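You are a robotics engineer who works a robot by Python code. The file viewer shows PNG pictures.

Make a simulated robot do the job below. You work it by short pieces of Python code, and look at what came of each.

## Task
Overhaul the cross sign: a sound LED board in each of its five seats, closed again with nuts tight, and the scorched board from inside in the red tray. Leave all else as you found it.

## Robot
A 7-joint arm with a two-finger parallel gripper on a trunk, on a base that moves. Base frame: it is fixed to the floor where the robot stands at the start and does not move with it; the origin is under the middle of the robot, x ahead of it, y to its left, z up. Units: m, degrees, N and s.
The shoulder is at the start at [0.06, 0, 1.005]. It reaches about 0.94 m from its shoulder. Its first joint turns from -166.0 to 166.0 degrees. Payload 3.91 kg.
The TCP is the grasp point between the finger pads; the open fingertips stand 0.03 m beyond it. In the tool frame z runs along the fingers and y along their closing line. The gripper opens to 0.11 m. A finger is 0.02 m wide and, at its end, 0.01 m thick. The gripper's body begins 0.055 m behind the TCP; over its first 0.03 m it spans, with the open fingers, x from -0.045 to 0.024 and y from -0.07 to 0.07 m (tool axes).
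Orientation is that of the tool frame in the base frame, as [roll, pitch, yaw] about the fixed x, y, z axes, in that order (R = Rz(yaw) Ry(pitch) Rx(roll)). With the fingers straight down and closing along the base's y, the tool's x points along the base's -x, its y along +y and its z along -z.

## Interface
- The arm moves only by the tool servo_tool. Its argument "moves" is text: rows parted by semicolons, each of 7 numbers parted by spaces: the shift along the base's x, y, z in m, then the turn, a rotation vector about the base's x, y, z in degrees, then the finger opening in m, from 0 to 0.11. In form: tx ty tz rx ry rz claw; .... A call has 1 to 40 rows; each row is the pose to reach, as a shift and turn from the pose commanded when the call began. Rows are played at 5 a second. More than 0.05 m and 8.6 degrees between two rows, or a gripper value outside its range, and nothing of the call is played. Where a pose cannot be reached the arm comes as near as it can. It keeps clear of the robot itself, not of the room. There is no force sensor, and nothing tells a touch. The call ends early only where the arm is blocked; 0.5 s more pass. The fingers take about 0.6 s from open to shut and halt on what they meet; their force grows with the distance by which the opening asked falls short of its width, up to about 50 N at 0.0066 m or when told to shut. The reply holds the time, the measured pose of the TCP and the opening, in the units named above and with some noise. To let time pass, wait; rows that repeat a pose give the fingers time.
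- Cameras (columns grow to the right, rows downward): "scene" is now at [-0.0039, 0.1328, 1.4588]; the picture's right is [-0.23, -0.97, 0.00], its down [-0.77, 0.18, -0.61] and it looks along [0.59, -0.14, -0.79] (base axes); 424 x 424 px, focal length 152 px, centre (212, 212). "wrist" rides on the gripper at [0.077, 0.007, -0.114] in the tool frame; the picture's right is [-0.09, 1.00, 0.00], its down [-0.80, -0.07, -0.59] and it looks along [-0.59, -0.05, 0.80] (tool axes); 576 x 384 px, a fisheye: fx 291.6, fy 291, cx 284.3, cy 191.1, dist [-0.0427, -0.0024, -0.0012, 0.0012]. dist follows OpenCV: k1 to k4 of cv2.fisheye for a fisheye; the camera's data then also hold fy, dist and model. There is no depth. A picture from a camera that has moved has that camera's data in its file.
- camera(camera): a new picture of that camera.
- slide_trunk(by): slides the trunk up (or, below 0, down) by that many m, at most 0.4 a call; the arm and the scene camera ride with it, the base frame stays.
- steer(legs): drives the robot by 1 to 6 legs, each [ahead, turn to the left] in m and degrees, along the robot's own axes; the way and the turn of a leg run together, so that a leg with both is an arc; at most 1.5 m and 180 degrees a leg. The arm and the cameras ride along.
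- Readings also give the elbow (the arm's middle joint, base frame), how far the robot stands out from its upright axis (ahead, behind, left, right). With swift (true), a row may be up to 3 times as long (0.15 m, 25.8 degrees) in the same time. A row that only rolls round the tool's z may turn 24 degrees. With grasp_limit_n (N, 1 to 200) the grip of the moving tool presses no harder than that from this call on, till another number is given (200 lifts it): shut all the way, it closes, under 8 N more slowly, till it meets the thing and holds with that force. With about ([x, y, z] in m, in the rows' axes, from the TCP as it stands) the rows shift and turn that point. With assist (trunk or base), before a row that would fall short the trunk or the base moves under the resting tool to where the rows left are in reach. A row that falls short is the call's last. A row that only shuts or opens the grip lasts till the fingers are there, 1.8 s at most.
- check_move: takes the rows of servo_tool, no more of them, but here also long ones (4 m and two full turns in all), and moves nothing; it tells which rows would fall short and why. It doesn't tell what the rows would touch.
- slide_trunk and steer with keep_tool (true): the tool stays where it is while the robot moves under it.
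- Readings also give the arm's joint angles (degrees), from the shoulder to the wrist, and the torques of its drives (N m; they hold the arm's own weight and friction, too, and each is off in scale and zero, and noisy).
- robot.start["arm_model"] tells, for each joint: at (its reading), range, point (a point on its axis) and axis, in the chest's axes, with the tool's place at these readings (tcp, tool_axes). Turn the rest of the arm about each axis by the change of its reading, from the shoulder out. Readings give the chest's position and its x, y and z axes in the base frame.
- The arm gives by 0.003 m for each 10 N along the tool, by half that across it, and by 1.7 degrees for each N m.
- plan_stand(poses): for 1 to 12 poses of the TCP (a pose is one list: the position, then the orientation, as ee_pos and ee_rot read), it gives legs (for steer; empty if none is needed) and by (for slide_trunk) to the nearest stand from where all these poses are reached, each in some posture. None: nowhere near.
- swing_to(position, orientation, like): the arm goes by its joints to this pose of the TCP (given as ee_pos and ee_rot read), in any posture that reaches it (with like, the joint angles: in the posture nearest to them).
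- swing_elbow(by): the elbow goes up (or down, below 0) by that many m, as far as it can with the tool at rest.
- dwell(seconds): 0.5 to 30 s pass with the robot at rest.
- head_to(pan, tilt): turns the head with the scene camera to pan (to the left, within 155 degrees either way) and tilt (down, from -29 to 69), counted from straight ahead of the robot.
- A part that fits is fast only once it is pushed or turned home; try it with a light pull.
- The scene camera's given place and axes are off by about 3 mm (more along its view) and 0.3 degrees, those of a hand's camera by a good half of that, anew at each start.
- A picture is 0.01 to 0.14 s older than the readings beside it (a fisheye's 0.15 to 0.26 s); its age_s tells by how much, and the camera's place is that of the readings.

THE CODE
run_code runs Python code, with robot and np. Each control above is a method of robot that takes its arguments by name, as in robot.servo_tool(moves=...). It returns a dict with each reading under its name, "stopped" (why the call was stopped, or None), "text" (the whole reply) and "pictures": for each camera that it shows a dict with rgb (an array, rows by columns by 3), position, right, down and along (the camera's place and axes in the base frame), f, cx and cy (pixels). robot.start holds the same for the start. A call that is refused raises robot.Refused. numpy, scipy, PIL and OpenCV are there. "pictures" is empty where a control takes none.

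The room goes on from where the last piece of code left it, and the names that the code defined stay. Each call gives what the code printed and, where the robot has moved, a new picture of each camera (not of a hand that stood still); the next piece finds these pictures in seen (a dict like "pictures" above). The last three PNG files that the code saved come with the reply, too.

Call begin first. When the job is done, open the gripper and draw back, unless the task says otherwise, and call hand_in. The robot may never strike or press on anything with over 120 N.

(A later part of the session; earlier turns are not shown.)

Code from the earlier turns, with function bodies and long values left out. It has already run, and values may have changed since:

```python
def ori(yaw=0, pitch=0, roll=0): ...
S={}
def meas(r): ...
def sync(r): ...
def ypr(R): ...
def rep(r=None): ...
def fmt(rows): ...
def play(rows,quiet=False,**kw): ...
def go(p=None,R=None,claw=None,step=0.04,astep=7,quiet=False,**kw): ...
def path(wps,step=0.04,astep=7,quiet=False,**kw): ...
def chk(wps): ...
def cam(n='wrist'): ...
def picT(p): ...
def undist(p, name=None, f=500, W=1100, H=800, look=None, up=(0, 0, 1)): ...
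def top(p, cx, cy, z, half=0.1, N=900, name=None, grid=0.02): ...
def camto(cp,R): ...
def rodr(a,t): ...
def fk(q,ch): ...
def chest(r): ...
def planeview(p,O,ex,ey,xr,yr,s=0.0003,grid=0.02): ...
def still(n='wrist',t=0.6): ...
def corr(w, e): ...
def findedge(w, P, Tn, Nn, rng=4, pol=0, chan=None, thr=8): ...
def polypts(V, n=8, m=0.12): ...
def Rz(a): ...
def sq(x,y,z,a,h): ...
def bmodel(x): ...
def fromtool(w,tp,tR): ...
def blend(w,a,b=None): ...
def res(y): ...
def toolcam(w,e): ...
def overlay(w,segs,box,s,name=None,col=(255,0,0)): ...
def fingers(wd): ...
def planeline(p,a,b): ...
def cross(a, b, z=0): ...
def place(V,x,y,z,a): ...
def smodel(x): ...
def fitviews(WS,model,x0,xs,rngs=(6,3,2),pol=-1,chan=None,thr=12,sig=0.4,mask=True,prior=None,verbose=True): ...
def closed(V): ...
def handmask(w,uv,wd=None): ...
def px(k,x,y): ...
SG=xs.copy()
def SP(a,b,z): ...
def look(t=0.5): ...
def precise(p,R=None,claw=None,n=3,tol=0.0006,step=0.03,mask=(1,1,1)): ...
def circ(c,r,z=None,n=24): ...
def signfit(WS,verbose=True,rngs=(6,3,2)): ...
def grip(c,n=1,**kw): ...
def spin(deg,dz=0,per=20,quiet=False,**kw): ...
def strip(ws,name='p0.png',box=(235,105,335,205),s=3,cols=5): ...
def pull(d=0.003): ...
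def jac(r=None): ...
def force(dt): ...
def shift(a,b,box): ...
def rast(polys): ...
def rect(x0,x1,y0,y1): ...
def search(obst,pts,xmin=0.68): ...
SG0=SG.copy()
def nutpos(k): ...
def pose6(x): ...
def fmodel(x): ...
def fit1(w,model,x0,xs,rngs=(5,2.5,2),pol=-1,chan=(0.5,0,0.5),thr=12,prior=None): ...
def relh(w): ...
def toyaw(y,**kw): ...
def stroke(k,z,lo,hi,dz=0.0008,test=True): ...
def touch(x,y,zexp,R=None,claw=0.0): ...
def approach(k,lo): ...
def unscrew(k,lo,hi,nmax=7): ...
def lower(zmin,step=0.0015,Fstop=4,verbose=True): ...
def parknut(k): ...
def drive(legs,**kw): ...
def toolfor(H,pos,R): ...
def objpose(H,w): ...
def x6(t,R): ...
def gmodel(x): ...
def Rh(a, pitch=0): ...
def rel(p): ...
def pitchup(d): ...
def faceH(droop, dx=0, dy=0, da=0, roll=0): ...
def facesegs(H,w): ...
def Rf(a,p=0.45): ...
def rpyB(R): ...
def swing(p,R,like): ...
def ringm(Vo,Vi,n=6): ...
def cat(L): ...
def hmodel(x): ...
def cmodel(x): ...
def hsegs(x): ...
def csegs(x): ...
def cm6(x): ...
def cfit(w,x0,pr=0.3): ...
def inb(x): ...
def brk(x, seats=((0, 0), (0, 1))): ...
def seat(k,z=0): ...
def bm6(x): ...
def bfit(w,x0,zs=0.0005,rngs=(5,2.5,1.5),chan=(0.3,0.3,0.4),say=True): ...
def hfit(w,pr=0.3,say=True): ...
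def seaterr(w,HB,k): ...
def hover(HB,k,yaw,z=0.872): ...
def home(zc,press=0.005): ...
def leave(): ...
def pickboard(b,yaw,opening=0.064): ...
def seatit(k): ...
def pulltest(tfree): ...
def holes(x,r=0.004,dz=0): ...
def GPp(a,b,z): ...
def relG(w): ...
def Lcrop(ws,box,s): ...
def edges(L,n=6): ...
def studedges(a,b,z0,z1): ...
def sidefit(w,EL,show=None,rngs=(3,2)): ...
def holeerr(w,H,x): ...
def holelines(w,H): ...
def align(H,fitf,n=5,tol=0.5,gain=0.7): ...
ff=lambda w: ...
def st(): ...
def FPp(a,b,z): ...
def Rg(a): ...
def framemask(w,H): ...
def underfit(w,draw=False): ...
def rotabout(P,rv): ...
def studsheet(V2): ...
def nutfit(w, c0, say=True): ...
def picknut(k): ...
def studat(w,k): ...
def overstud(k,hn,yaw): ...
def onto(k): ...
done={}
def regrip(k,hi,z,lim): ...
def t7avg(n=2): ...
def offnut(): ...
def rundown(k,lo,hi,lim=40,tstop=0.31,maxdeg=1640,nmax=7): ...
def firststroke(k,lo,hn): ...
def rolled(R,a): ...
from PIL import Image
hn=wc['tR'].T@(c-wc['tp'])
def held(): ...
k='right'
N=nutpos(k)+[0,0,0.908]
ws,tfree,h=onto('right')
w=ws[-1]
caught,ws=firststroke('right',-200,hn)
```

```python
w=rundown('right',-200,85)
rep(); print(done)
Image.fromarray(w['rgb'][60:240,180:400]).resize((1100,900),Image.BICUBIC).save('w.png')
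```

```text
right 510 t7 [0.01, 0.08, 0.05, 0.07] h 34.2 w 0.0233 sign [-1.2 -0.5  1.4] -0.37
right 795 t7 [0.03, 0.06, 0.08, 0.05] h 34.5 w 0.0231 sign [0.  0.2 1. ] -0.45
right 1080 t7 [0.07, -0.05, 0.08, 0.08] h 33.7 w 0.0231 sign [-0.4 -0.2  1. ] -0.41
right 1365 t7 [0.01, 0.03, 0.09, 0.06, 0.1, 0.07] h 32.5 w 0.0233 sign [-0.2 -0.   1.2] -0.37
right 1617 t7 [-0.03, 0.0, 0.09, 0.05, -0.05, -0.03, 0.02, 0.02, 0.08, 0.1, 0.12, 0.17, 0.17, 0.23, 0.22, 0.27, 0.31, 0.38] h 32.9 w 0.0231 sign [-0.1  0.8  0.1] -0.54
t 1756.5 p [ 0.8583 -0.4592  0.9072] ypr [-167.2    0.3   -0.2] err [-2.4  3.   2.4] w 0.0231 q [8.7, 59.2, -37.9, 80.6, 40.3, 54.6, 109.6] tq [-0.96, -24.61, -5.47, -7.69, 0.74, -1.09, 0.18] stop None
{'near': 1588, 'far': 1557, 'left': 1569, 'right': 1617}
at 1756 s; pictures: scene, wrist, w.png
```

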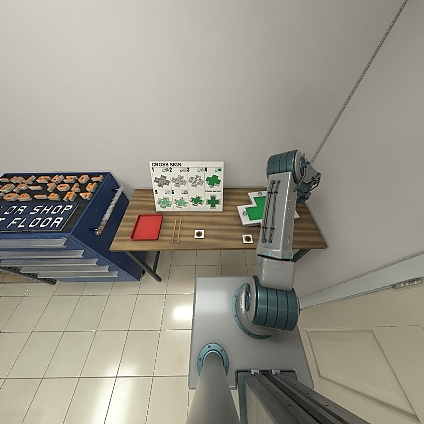

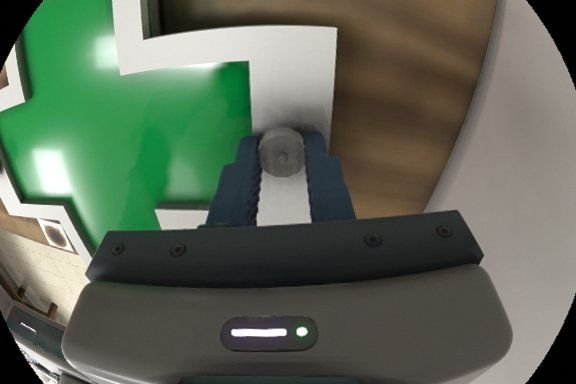

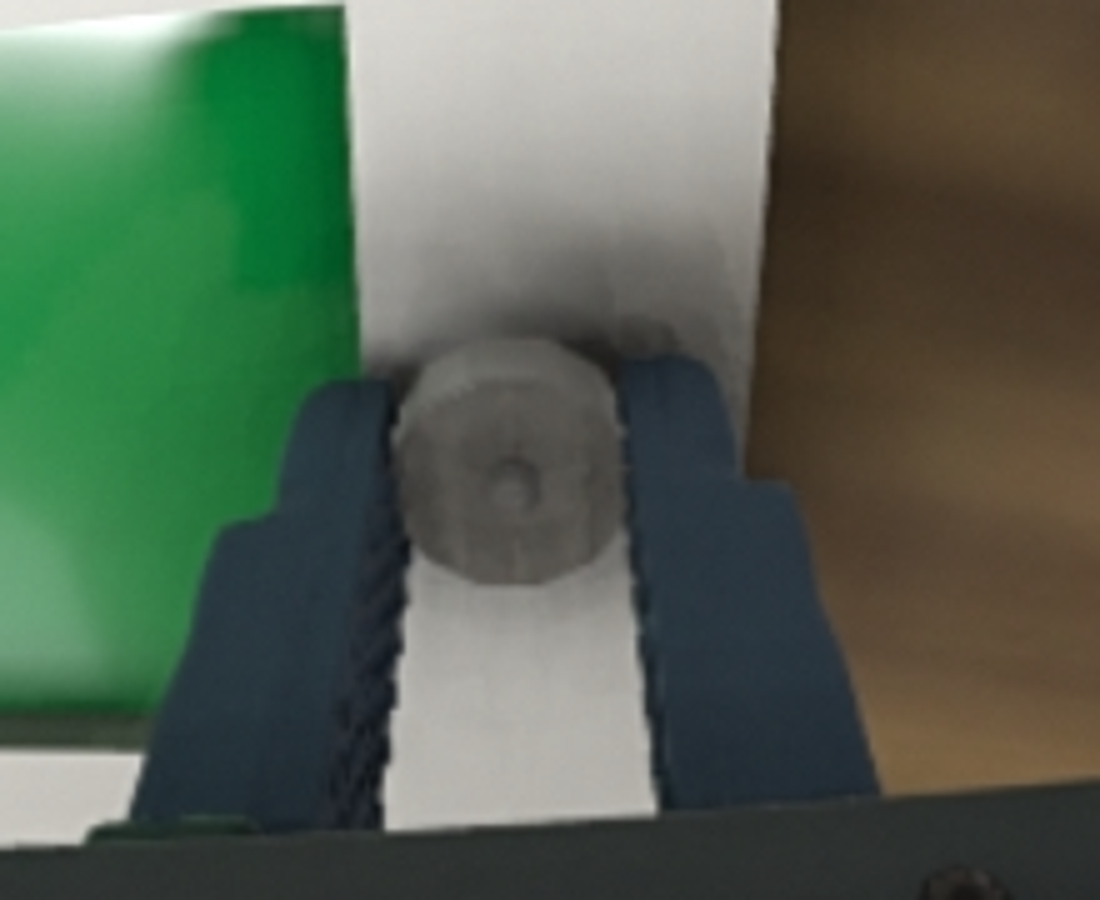

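```python
offnut(); toyaw(0,per=20)
print(SG,SG0)
go((0.80,-0.40,0.99),ori(8,0),0.08,quiet=True); S['yaw']=8
go((0.70,-0.34,1.0),ori(8,0),0.08)
w=look(); x,n,e=fit1(w,fmodel,np.r_[SG[:4],0,0],[.001,.001,.001,1,1,1],prior=lambda x:np.r_[x[4:]/0.1,(x[2]-SG[2])/0.0007]); print(x,n,e)
top(w,0.76,-0.33,0.8738,0.16,900,'w.png',0.02);
```

```text
[ 0.8405 -0.3205  0.8738  8.32    0.1679  0.0675  0.1243  0.0489] [ 0.9043 -0.3117  0.8732  8.3908  0.1679  0.0675  0.1243  0.0489]
t 1764.0 p [ 0.6981 -0.3389  1.0011] ypr [7.7 0.2 0.1] err [-1.9  1.1  1.1] w 0.0802 q [28.8, 20.1, 0.1, 123.6, 0.4, 36.1, -37.3] tq [-0.49, -13.7, 0.28, -4.67, -0.14, 0.01, 0.01] stop None
[ 0.8398 -0.321   0.8724  7.9573  0.015  -0.0775] 40 0.5192286361234538
at 1764 s; pictures: scene, wrist, w.png
```

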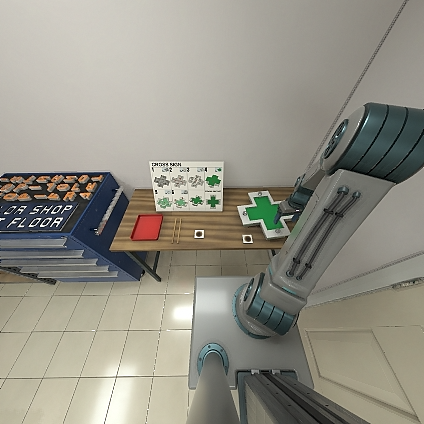

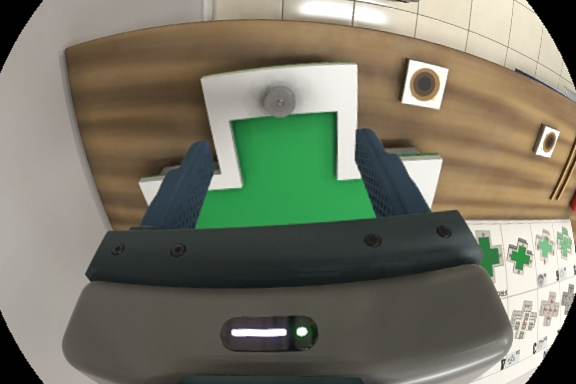

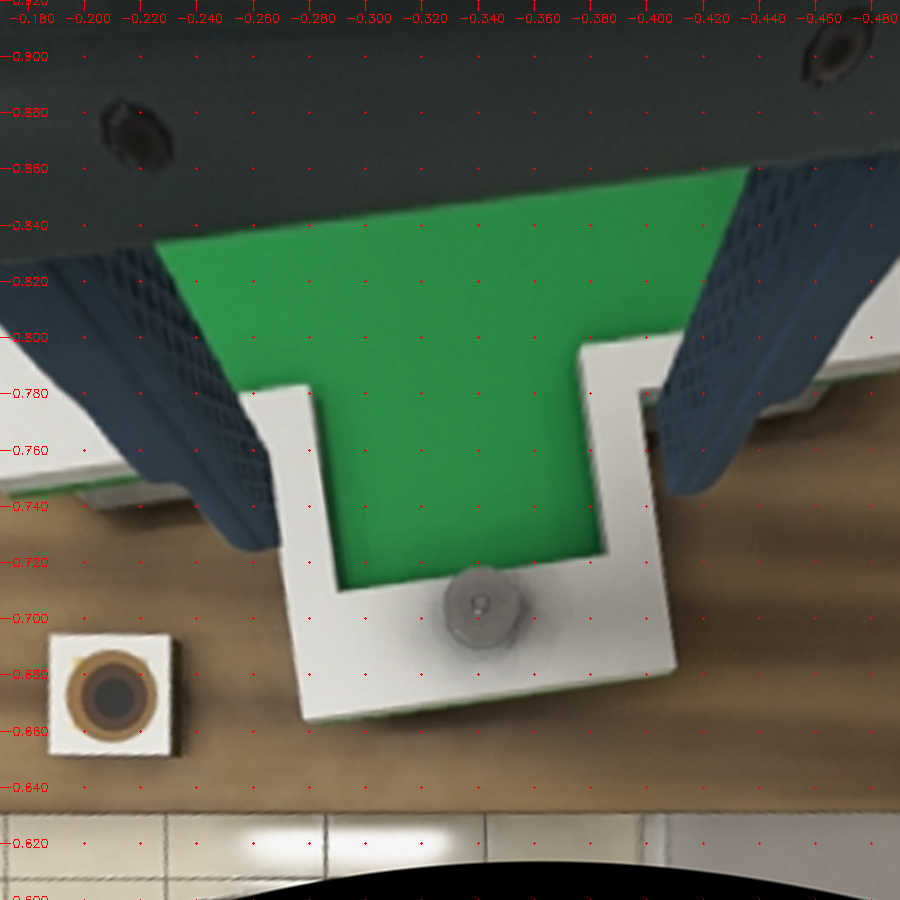

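```python
SG[:2]=[0.840,-0.3208]; SG[3]=8.0
pa=SP(-0.189,0,0.885); print(pa)
go([*pa[:2],0.93],ori(8.3,0),0.07,step=0.03,quiet=True); S['yaw']=8.3
go(pa,step=0.012); w0=look(); t0=np.array(S['r']['joint torques'])
u=np.array([np.cos(np.radians(8.1)),np.sin(np.radians(8.1)),0])
def signnow(w,guess):
    x,n,e=fit1(w,fmodel,np.r_[guess[:2],SG[2],guess[2],0,0],[.001,.001,.001,1,1,1],rngs=(8,4,2),prior=lambda x:np.r_[x[4:]/0.1,(x[2]-SG[2])/0.0007]); print('sign',x.round(4),n,round(e,2),'to go mm',((SG0[:2]-x[:2])*1000).round(1)); return x
go(pa+0.03*u,step=0.003); print(force(np.array(S['r']['joint torques'])-t0).round(1))
w=look(); x=signnow(w,np.r_[SG[:2]+0.017*u[:2],8.0])
Image.fromarray(np.hstack([w0['rgb'],w['rgb']])).save('w.png')
```

```text
[ 0.6528 -0.3471  0.885 ]
t 1766.8 p [ 0.6518 -0.3454  0.8871] ypr [ 8.2  0.2 -0. ] err [-1.   1.7  2.1] w 0.0699 q [33.2, 33.3, 0.1, 131.5, 0.4, 15.2, -42.3] tq [-0.59, -15.68, 0.2, -2.03, -0.13, -0.13, 0.04] stop None
t 1769.7 p [ 0.6757 -0.3417  0.8864] ypr [ 7.8 -1.   0.3] err [-6.9  1.1  1.4] w 0.0699 q [29.4, 34.8, -1.1, 127.6, 0.6, 18.5, -39.3] tq [-4.07, -18.12, 5.16, -9.27, 0.63, -2.91, -0.07] stop None
[17.2  1.6 -2. ]
sign [ 0.8568 -0.3184  0.8738  8.      0.      0.    ] 0 0.0 to go mm [47.5  6.7]
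at 1770 s; pictures: scene, wrist, w.png
```

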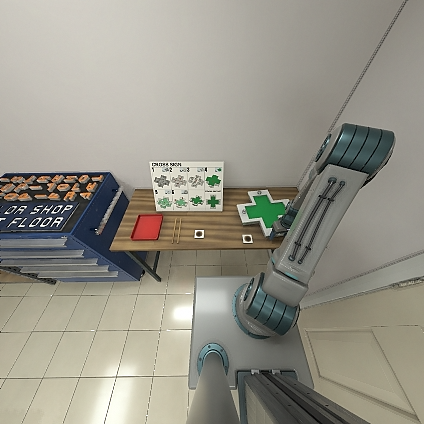

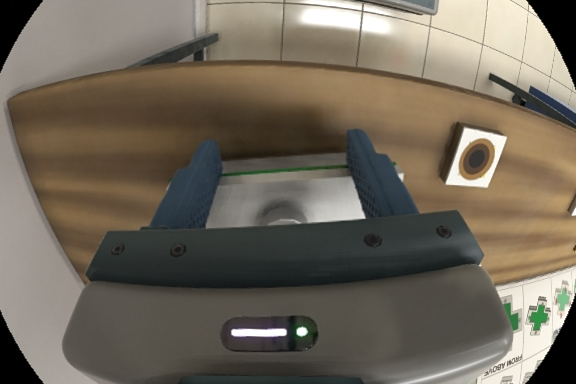

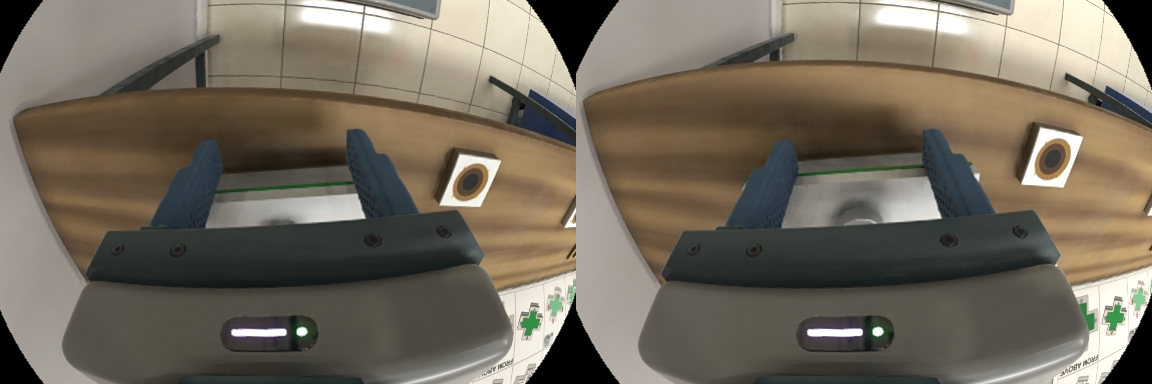

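```python
go(pa+0.055*u,step=0.003); print(force(np.array(S['r']['joint torques'])-t0).round(1))
go(pa+0.078*u,step=0.003); print(force(np.array(S['r']['joint torques'])-t0).round(1))
go(pa+0.058*u,step=0.006,quiet=True)
go([*S['p'][:2],0.95],quiet=True); go((0.77,-0.33,1.0),claw=0.09)
w=look(); x=signnow(w,np.r_[SG[:2]+0.061*u[:2],8.0])
top(w,0.83,-0.32,0.8738,0.16,900,'w.png',0.02);
```

```text
t 1772.3 p [ 0.6998 -0.3384  0.8875] ypr [ 7.8 -0.9  0.3] err [-7.5  0.9  2.5] w 0.0699 q [27.2, 36.2, -1.2, 123.8, 0.9, 21.0, -37.5] tq [-4.84, -19.2, 4.56, -9.17, 0.58, -2.82, 0.06] stop None
[16.5  1.9  0.6]
t 1774.3 p [ 0.7226 -0.3352  0.8866] ypr [ 7.8 -0.9  0.4] err [-7.4  0.9  1.6] w 0.0699 q [25.2, 37.5, -1.3, 120.5, 1.2, 23.0, -35.8] tq [-5.25, -20.54, 4.69, -9.71, 0.63, -2.88, -0.04] stop None
[16.8  2.5  3.4]
t 1777.2 p [ 0.7679 -0.3285  1.0009] ypr [8.2 0.1 0.1] err [-2.1  1.5  0.9] w 0.0901 q [21.0, 26.6, -2.8, 112.6, 2.0, 40.9, -33.9] tq [-0.23, -16.28, 0.25, -4.91, -0.04, -0.13, -0.02] stop None
sign [ 0.8971 -0.3125  0.8739  7.3926  0.005  -0.0405] 46 0.25 to go mm [7.2 0.8]
at 1778 s; pictures: scene, wrist, w.png
```

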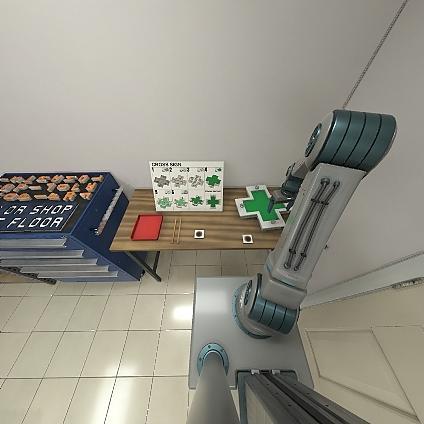

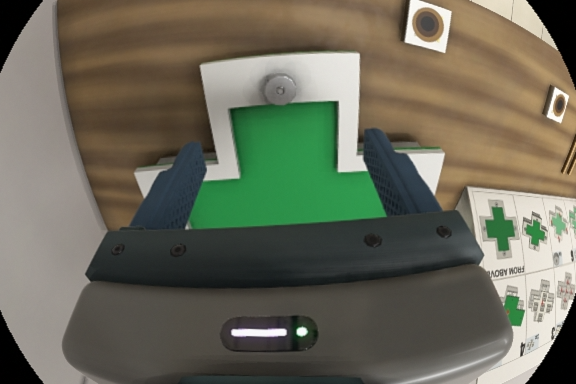

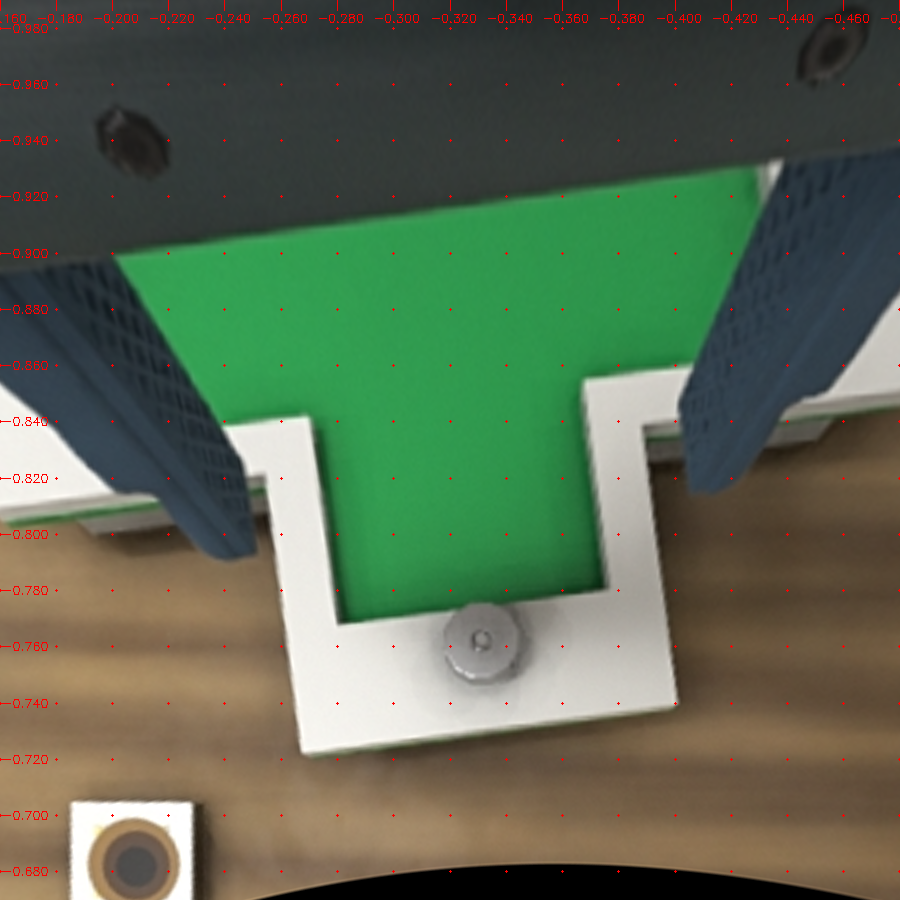

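```python
q=pa+0.060*u
go([*q[:2],0.95],ori(9,0),0.07,quiet=True); go(q,step=0.015,quiet=True); S['yaw']=9
go(pa+0.0845*u,step=0.003); go(q,step=0.006,quiet=True)
go([*S['p'][:2],0.95],quiet=True); go((0.77,-0.33,1.0),claw=0.09,quiet=True)
w=look(); x=signnow(w,np.r_[SG0[:2],8.0]); SG[:2]=x[:2]; SG[3]=x[3]
go((0.67,-0.185,0.96),ori(0,0),0.08); S['yaw']=0
w=look(); top(w,0.6825,-0.1855,0.832,0.05,800,'w.png',0.01);
```

```text
t 1782.1 p [ 0.7282 -0.3367  0.8865] ypr [ 8.2 -0.9  0.3] err [-8.3 -1.5  1.5] w 0.0693 q [23.9, 38.0, -2.4, 119.3, 3.0, 23.6, -37.4] tq [-5.11, -19.02, 5.2, -9.53, 0.49, -2.88, -0.24] stop None
sign [ 0.9035 -0.3112  0.8731  7.787  -0.0105 -0.0558] 44 0.48 to go mm [ 0.8 -0.4]
t 1787.1 p [ 0.6687 -0.1854  0.9619] ypr [-0.   0.2  0.1] err [-1.3 -0.4  1.9] w 0.0792 q [4.7, 17.9, -2.6, 138.8, 2.4, 23.1, -9.9] tq [-0.48, -10.99, 0.41, -3.35, -0.05, 0.03, 0.0] stop None
at 1788 s; pictures: scene, wrist, w.png
```

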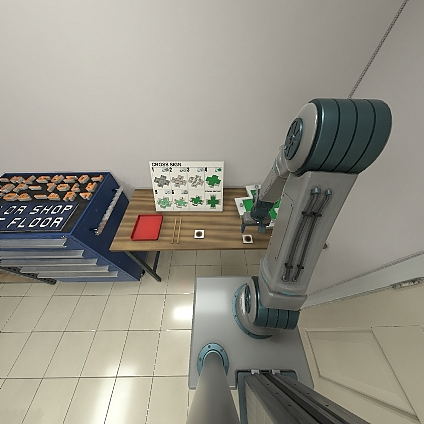

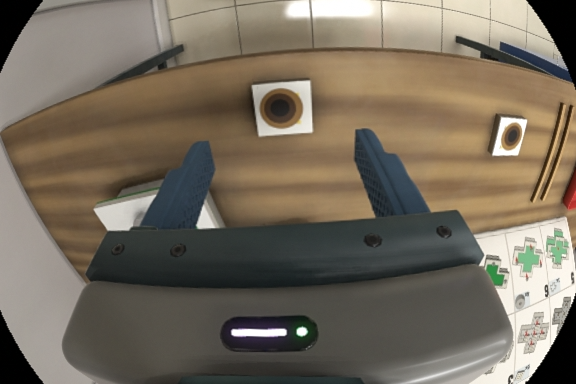

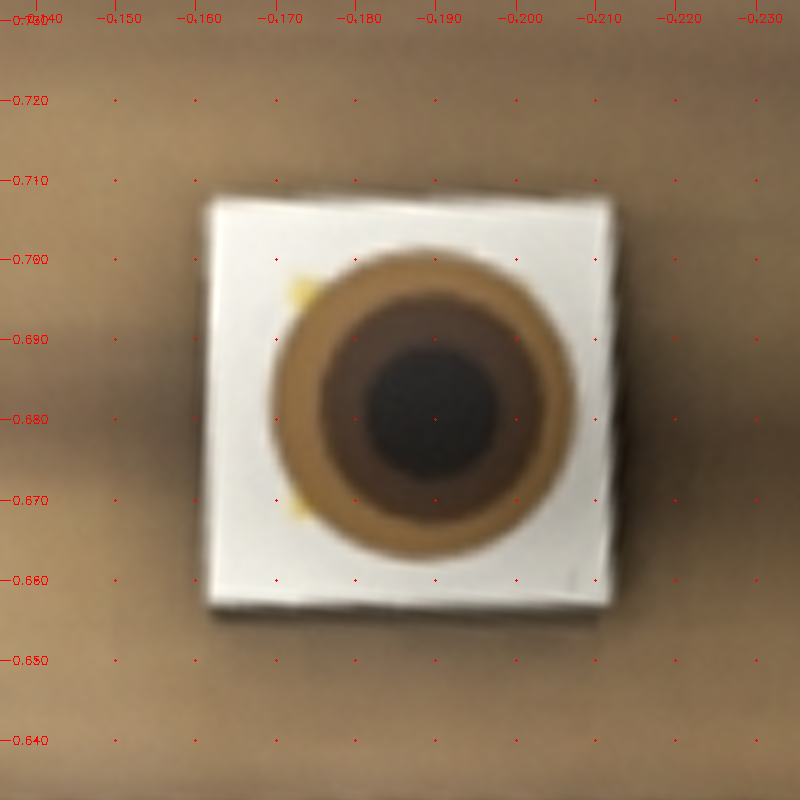

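```python
print(chk([((0.682,-0.1865,0.8535),ori(0,0),0.064),((0.682,-0.1865,0.92),ori(0,0),0.064),((0.72,0.1,0.92),ori(0,0),0.064),((0.766,0.384,0.92),ori(0,0),0.064),((0.766,0.384,0.856),ori(0,0),0.064)]))
b=[0.682,-0.1865,0.0]
go((b[0],b[1],0.885),ori(0,0),0.066,step=0.025,quiet=True); w=look(); xb=bfit(w,np.r_[b[:2],0.832,b[2],0,0])
dy=(xb[3]-ypr(w['tR'])[0]+45)%90-45
go(S['p']+[xb[0]-w['tp'][0],xb[1]-w['tp'][1],0.853-w['tp'][2]],Rz(dy)@S['R'],step=0.008,quiet=True); w=look(); xb=bfit(w,xb); print(w['tp'])
grip(0.0,3,grasp_limit_n=20); wa=look()
go(S['p']+[0,0,0.015],step=0.006,quiet=True); wb=look(1.0); print(wb['wd'])
Image.fromarray(np.hstack([k_['rgb'][70:240,180:390] for k_ in (wa,wb)])).resize((1260,510),Image.BICUBIC).save('w.png')
```

```text
every row is in reach
None
board [ 0.6824 -0.1856  0.8314 -0.1219] n 40 rms 0.14 in tool [-0.0007 -0.0011  0.0549] dyaw -0.2
board [ 0.6816 -0.1854  0.8323 -0.4309] n 40 rms 0.22 in tool [0.0001 0.0006 0.0219] dyaw -0.5
[ 0.6816 -0.1861  0.8542]
t 1793.0 p [ 0.6821 -0.1856  0.8544] ypr [-0.3  0.1  0.3] err [-0.7  1.9  2.7] w 0.0496 q [6.8, 37.5, -0.4, 135.9, 3.8, 6.6, -11.1] tq [-0.67, -15.12, 0.13, -1.2, -0.11, -0.05, 0.01] stop None
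0.0496
at 1795 s; pictures: scene, wrist, w.png
```

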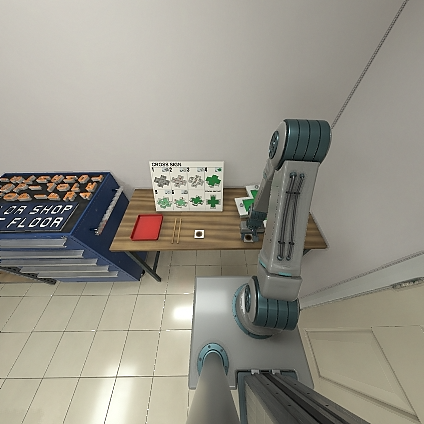

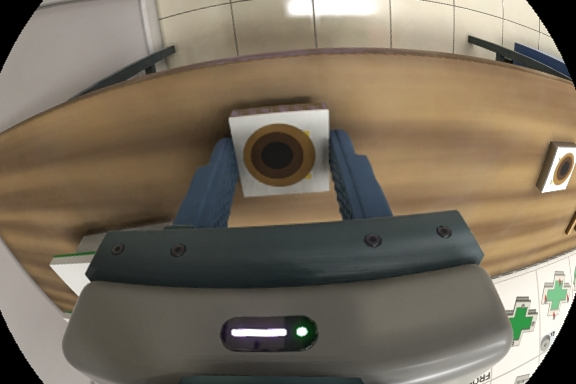

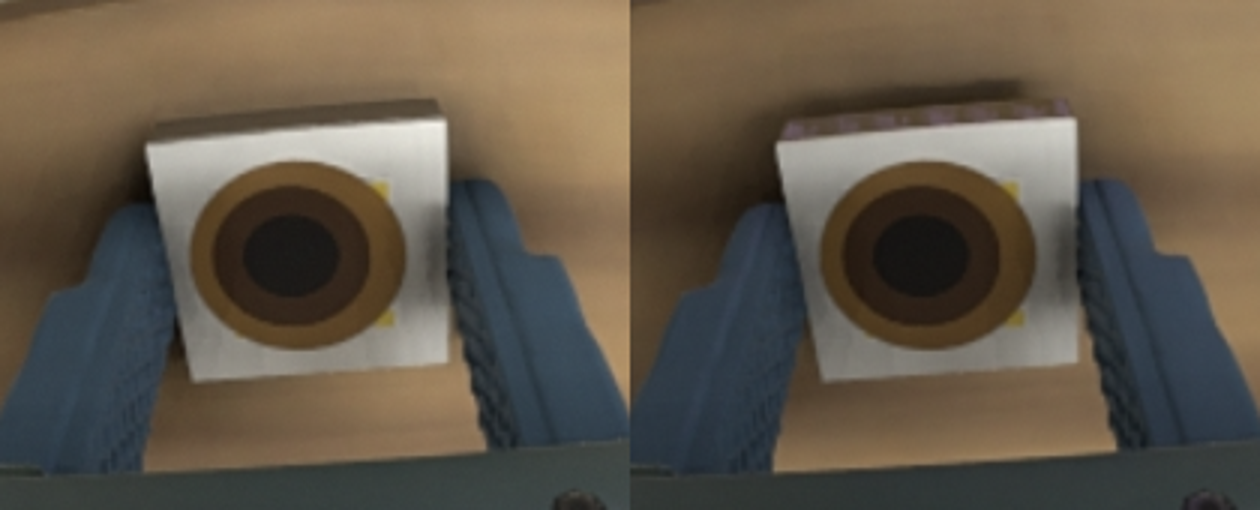

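```python
go((0.682,-0.1865,0.90),ori(0,0),step=0.012,quiet=True)
path([((0.70,-0.08,0.90),None,None),((0.775,0.0,0.90),None,None)],step=0.02); assert S['r']['gripper_width']>0.045
go((0.775,0.2,0.90),step=0.02); assert S['r']['gripper_width']>0.045
go((0.766,0.384,0.90),step=0.02); w=look()
top(w,0.766,0.384,0.844,0.12,900,'w.png',0.02);
```

```text
t 1799.3 p [0.7731 0.0021 0.9029] ypr [-0.1 -0.  -0. ] err [-1.9  2.1  2.9] w 0.0496 q [-23.3, 37.4, -5.2, 115.8, 6.9, 27.0, 12.5] tq [-0.38, -17.34, 0.07, -3.63, -0.03, -0.12, -0.02] stop None
t 1801.7 p [0.7746 0.201  0.9013] ypr [-0.1 -0.1 -0.1] err [-0.4  1.   1.3] w 0.0496 q [-44.0, 46.6, -6.8, 95.1, 7.8, 38.7, 32.7] tq [-0.61, -21.67, -0.53, -4.89, -0.04, -0.11, 0.03] stop None
t 1804.2 p [0.7641 0.3838 0.9019] ypr [-0.1 -0.  -0. ] err [-1.9 -0.2  1.9] w 0.0496 q [-55.5, 63.3, -7.3, 59.2, 7.6, 57.9, 47.6] tq [-0.06, -26.07, -0.5, -6.17, -0.02, -0.11, -0.02] stop None
at 1805 s; pictures: scene, wrist, w.png
```

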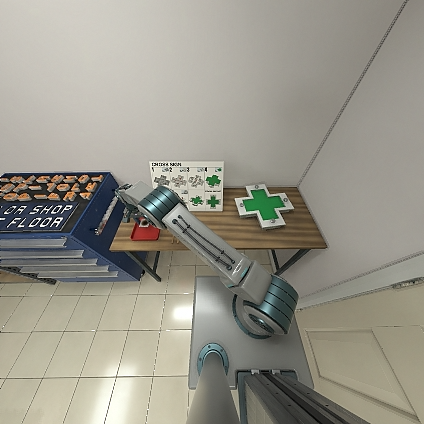

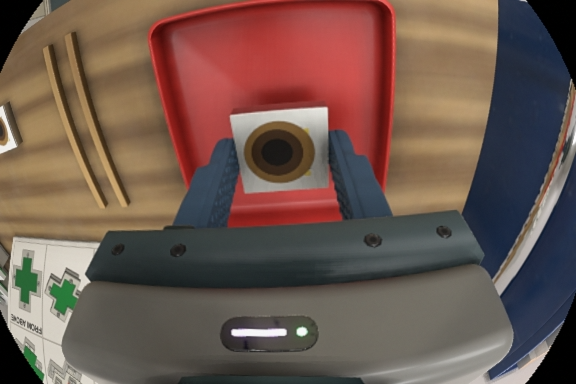

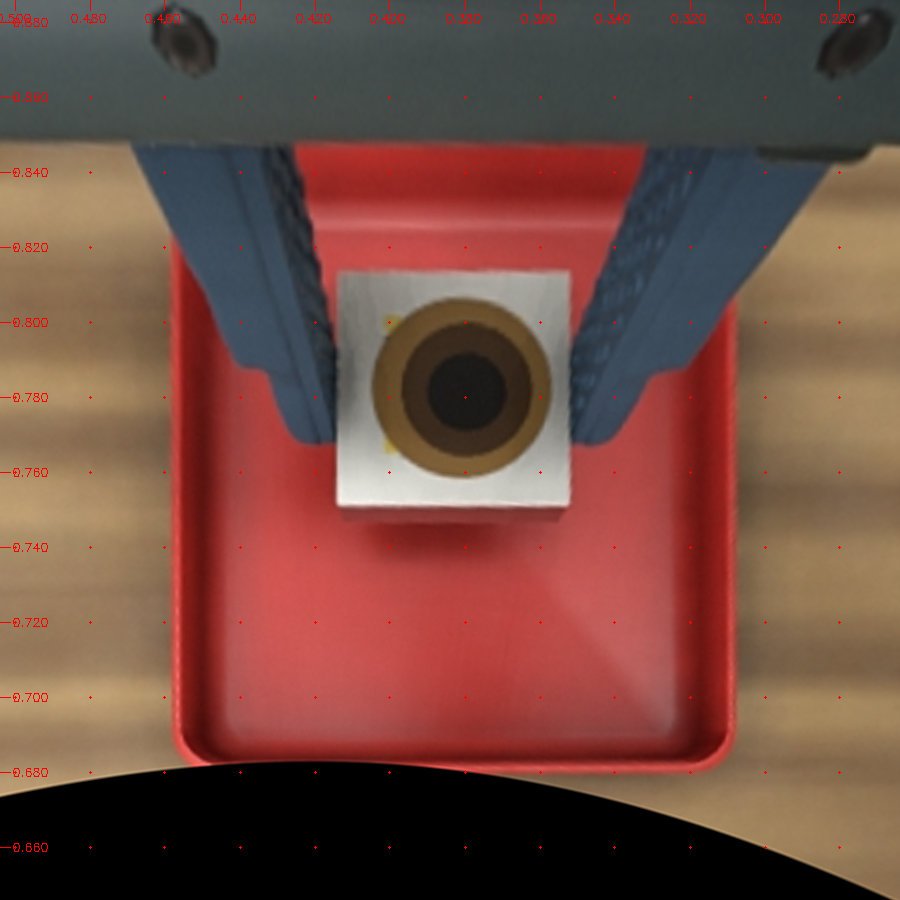

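```python
go((0.766,0.384,0.864),step=0.01,quiet=True)
w=lower(0.851,step=0.0015,Fstop=2.5)
go([*S['p'][:2],w['tp'][2]-0.0005],quiet=True)
grip(0.066,3); go(S['p']+[0,0,0.04],step=0.01,quiet=True); go((0.745,0.36,0.98),claw=0.09,quiet=True)
w=look(); top(w,0.766,0.384,0.835,0.12,900,'w.png',0.02);
```

```text
[(0.8625, 0.865, -0.2), (0.861, 0.8629, -0.2), (0.8595, 0.8623, -0.2), (0.858, 0.862, -3.8)]
t 1811.8 p [0.766  0.3849 0.8644] ypr [-0.1 -0.   0.1] err [-0.   0.9  2.9] w 0.0663 q [-55.2, 67.2, -6.9, 57.6, 7.8, 55.4, 47.6] tq [-0.5, -25.64, -0.74, -6.05, -0.12, -0.04, 0.02] stop None
at 1815 s; pictures: scene, wrist, w.png
```

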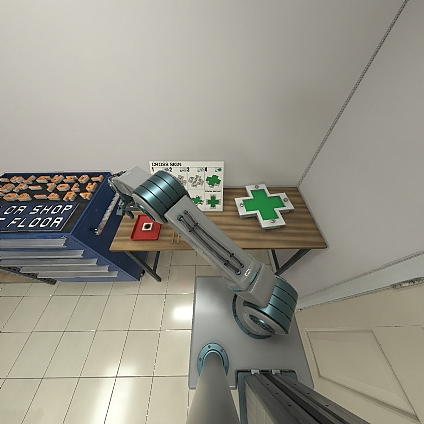

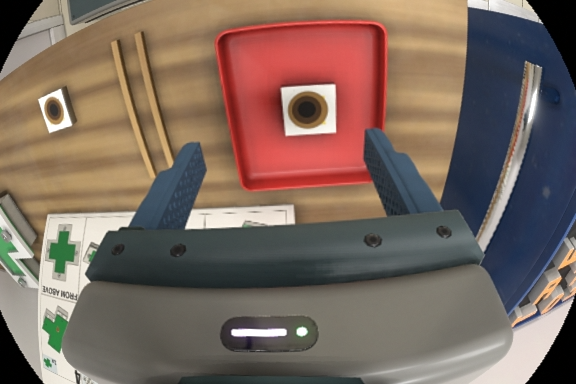

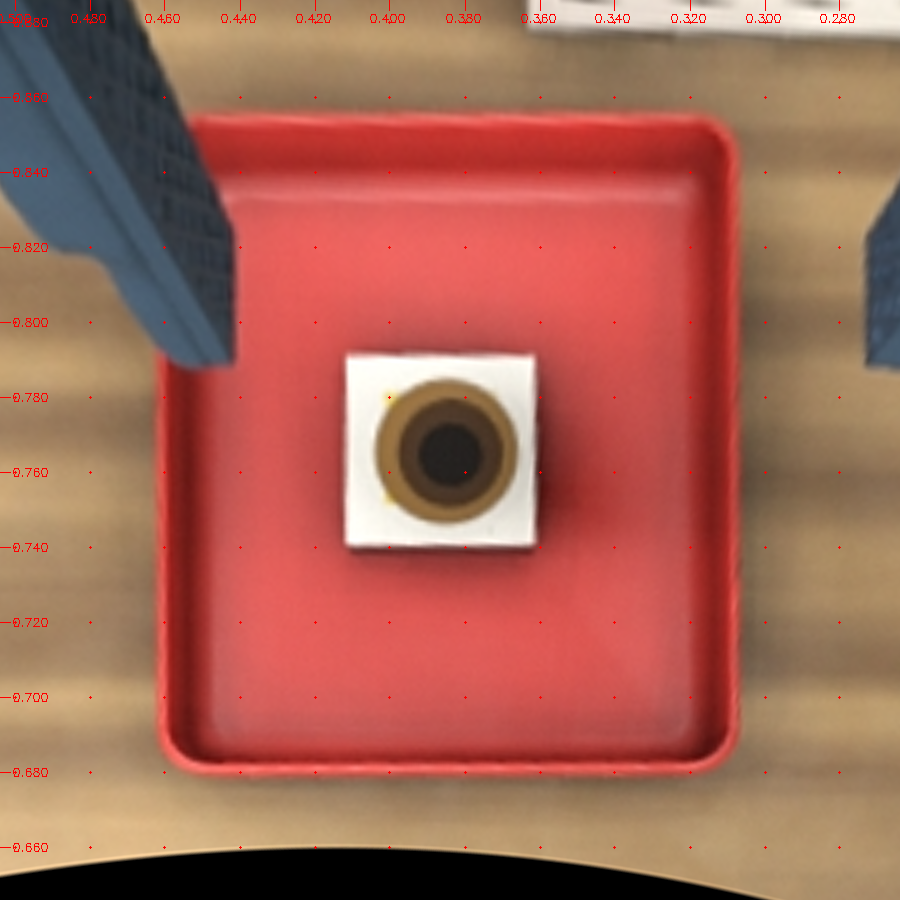

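```python
go((0.72,0.15,1.02),ori(0,0),0.11,quiet=True)
go((0.72,-0.05,1.03),ori(-30,0),0.11,quiet=True); S['yaw']=-30
go((0.80,-0.30,1.10),ori(8,0),0.11,quiet=True); S['yaw']=8
go((0.96,-0.305,1.12),ori(8,0),0.11,step=0.03)
w=look(); wS=w
top(w,0.9035,-0.3112,0.8738,0.2,900,'a.png',0);
print(list(robot.start['pictures'].keys()))
Image.fromarray(robot.start['pictures']['scene']['rgb']).resize((1272,1272),Image.BICUBIC).save('b.png')
```

```text
t 1821.4 p [ 0.9592 -0.3054  1.1221] ypr [ 7.7 -0.2 -0.3] err [-0.8 -0.4  2.1] w 0.11 q [4.2, 44.3, -19.7, 60.8, 13.8, 77.0, -30.1] tq [-0.16, -22.53, -1.8, -7.03, -0.06, -0.07, -0.01] stop None
['scene', 'wrist']
at 1822 s; pictures: scene, wrist, a.png, b.png
```

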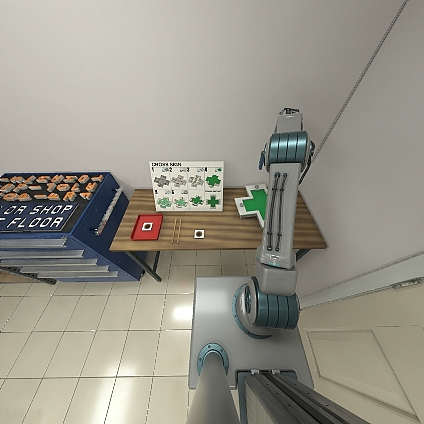

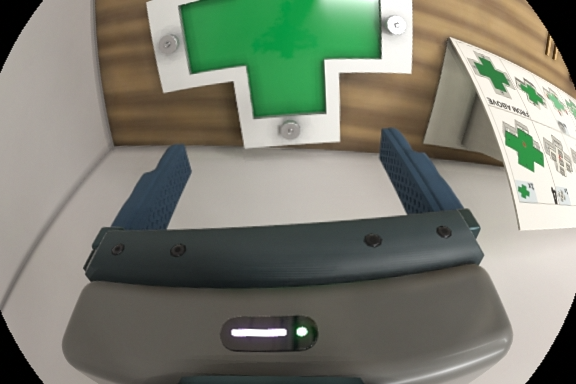

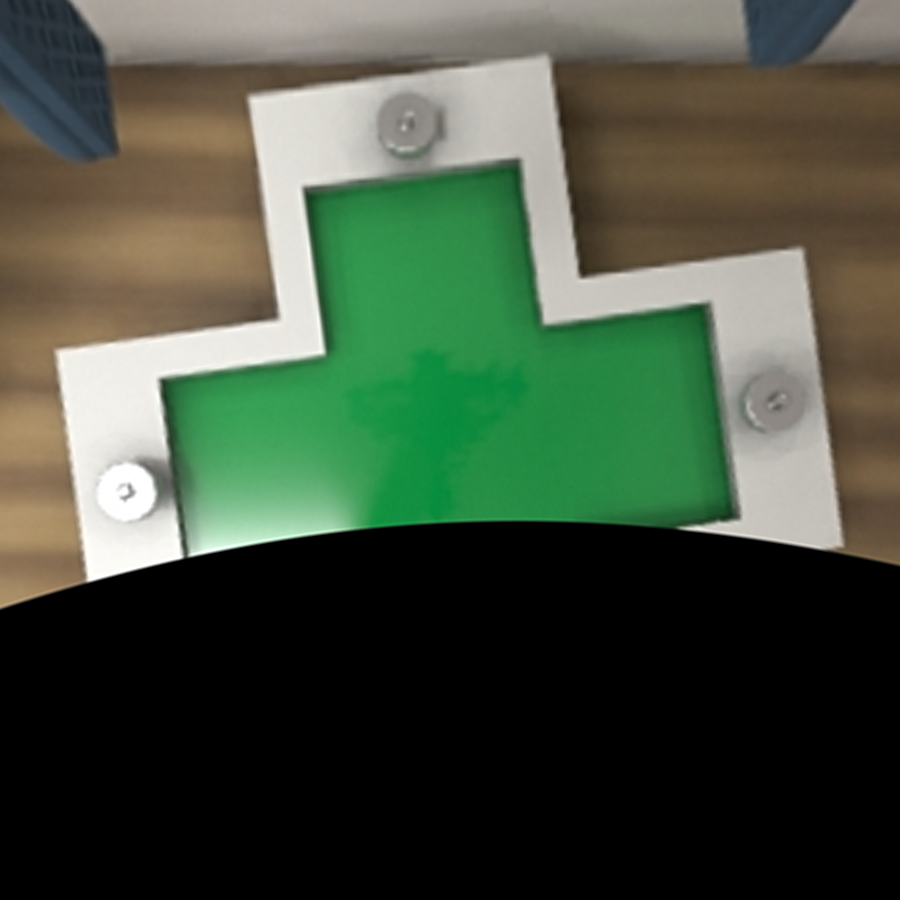

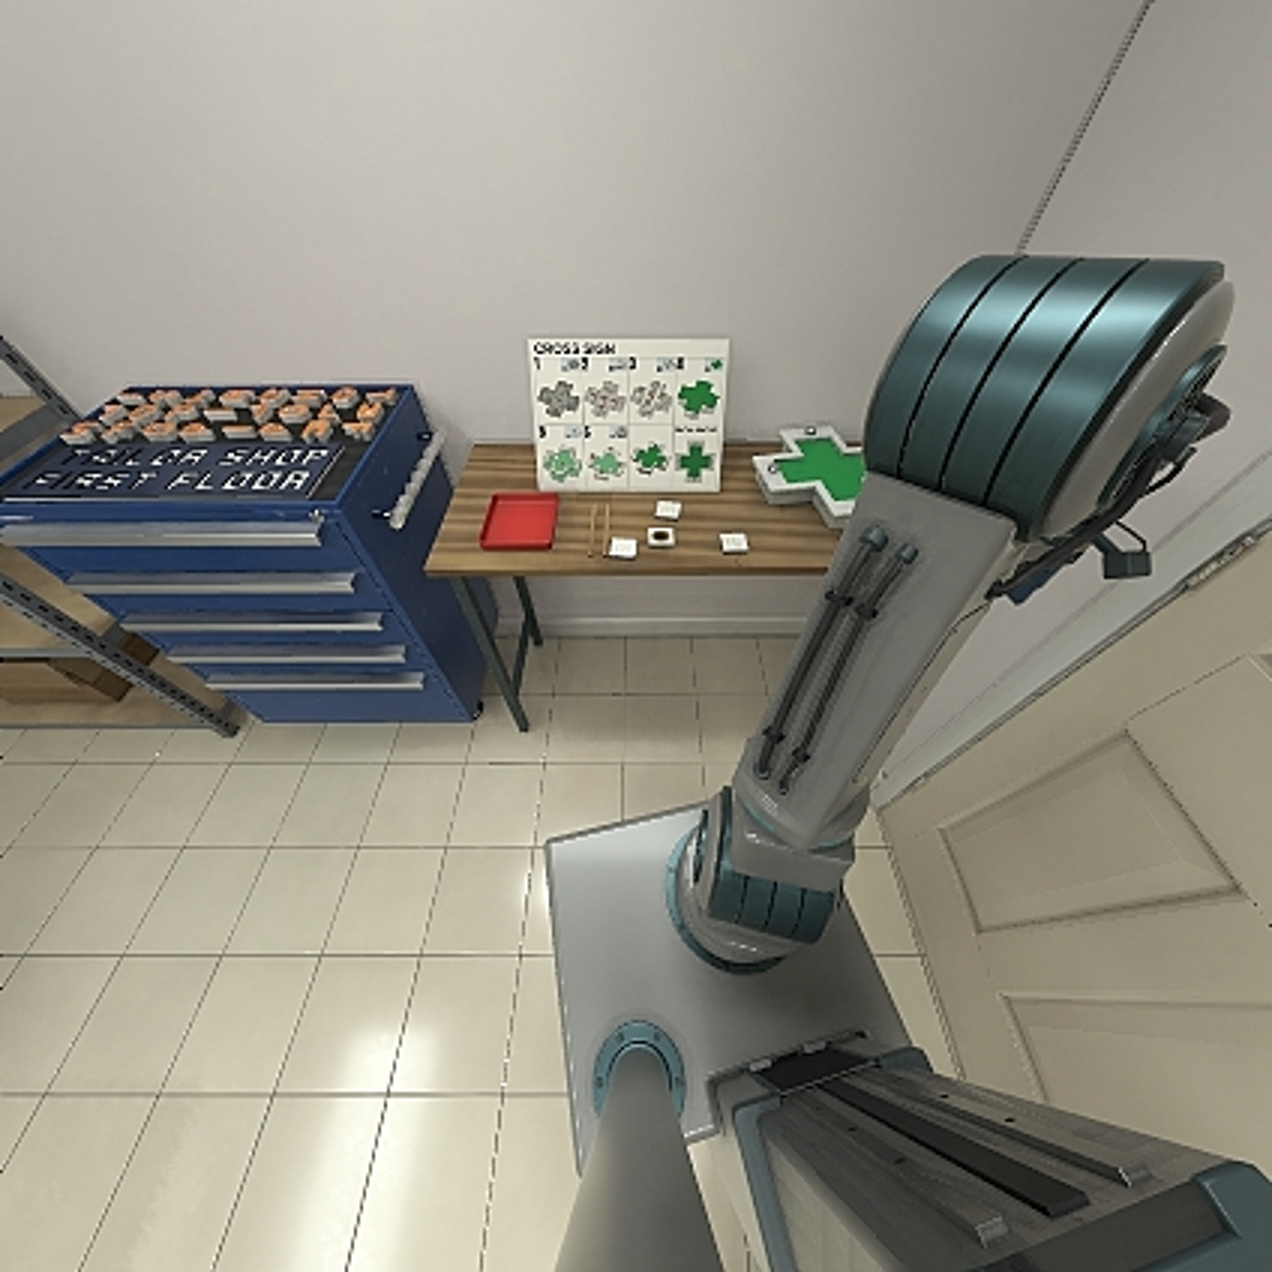

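```python
go((0.80,-0.33,1.12),ori(8,0),0.11,step=0.03,quiet=True); w=look()
a=top(w,0.9035,-0.3112,0.8738,0.2,800,None,0)
go((0.66,-0.33,1.12),ori(0,0),0.11,step=0.03,quiet=True); S['yaw']=0
drive([[-0.25,0]])
s1=cam('scene')
try:
    s0=picT(robot.start['pictures']['scene'])
except Exception as e:
    print(e); s0=None
Image.fromarray(a).save('a.png')
if s0 is not None:
    A=top(s0,0.86,0.0,0.825,0.6,1100,None,0)[300:800]; B=top(s1,0.86,0.0,0.825,0.6,1100,None,0)[300:800]
    Image.fromarray(np.vstack([A,B])).save('b.png')
```

```text
chest [ 0.0334 -0.1384  1.1234] -0.6 None
t 1827.0 p [ 0.407  -0.3267  1.1234] ypr [-0.1  0.1  0.1] err [0. 0. 0.] w 0.11 q [3.5, 3.6, -27.9, 122.3, 2.2, 54.6, -33.0] tq [-0.87, -7.84, 0.26, -6.12, -0.11, -0.13, 0.01] stop None
at 1827 s; pictures: scene, wrist, a.png, b.png
```

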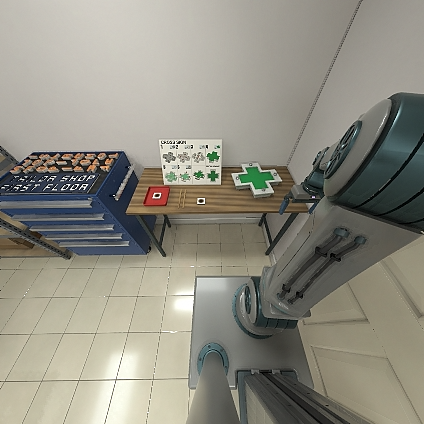

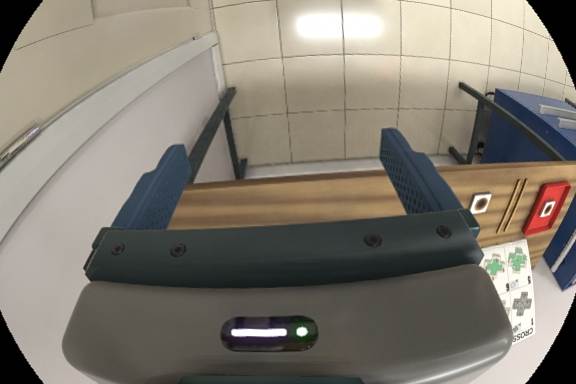

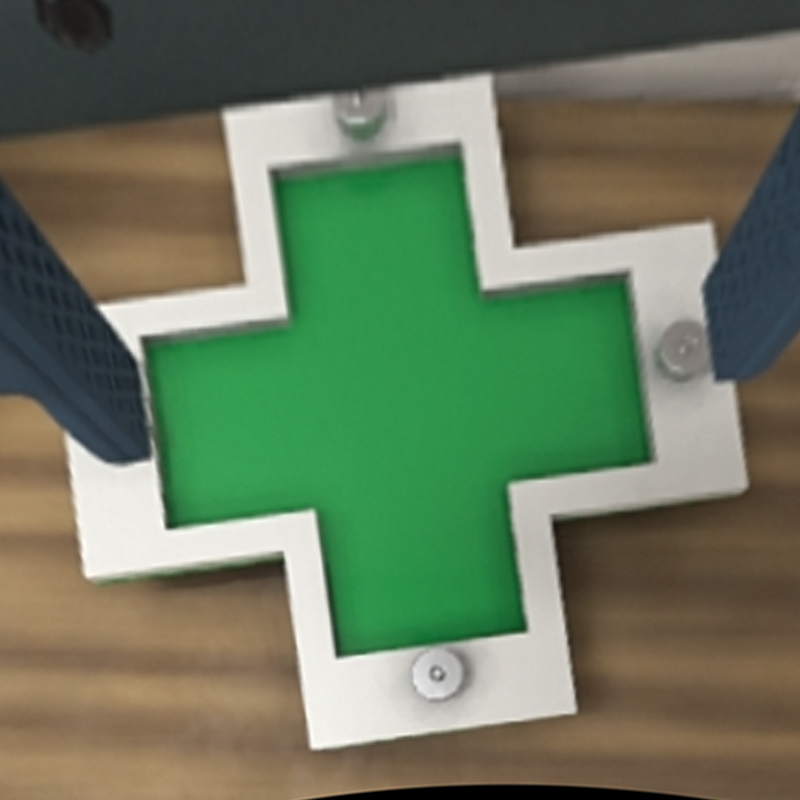

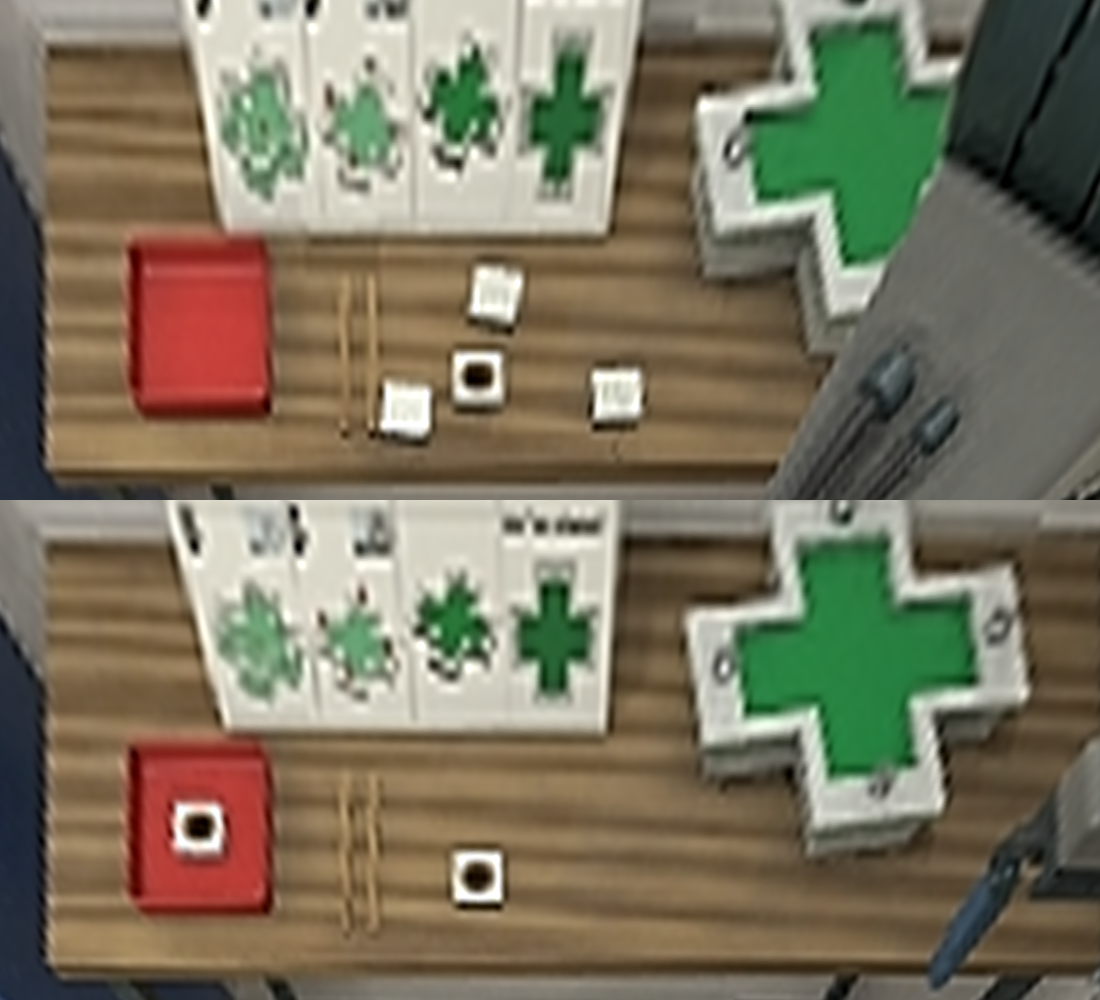

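Request:
hand_in()

```text
Handed in.
```

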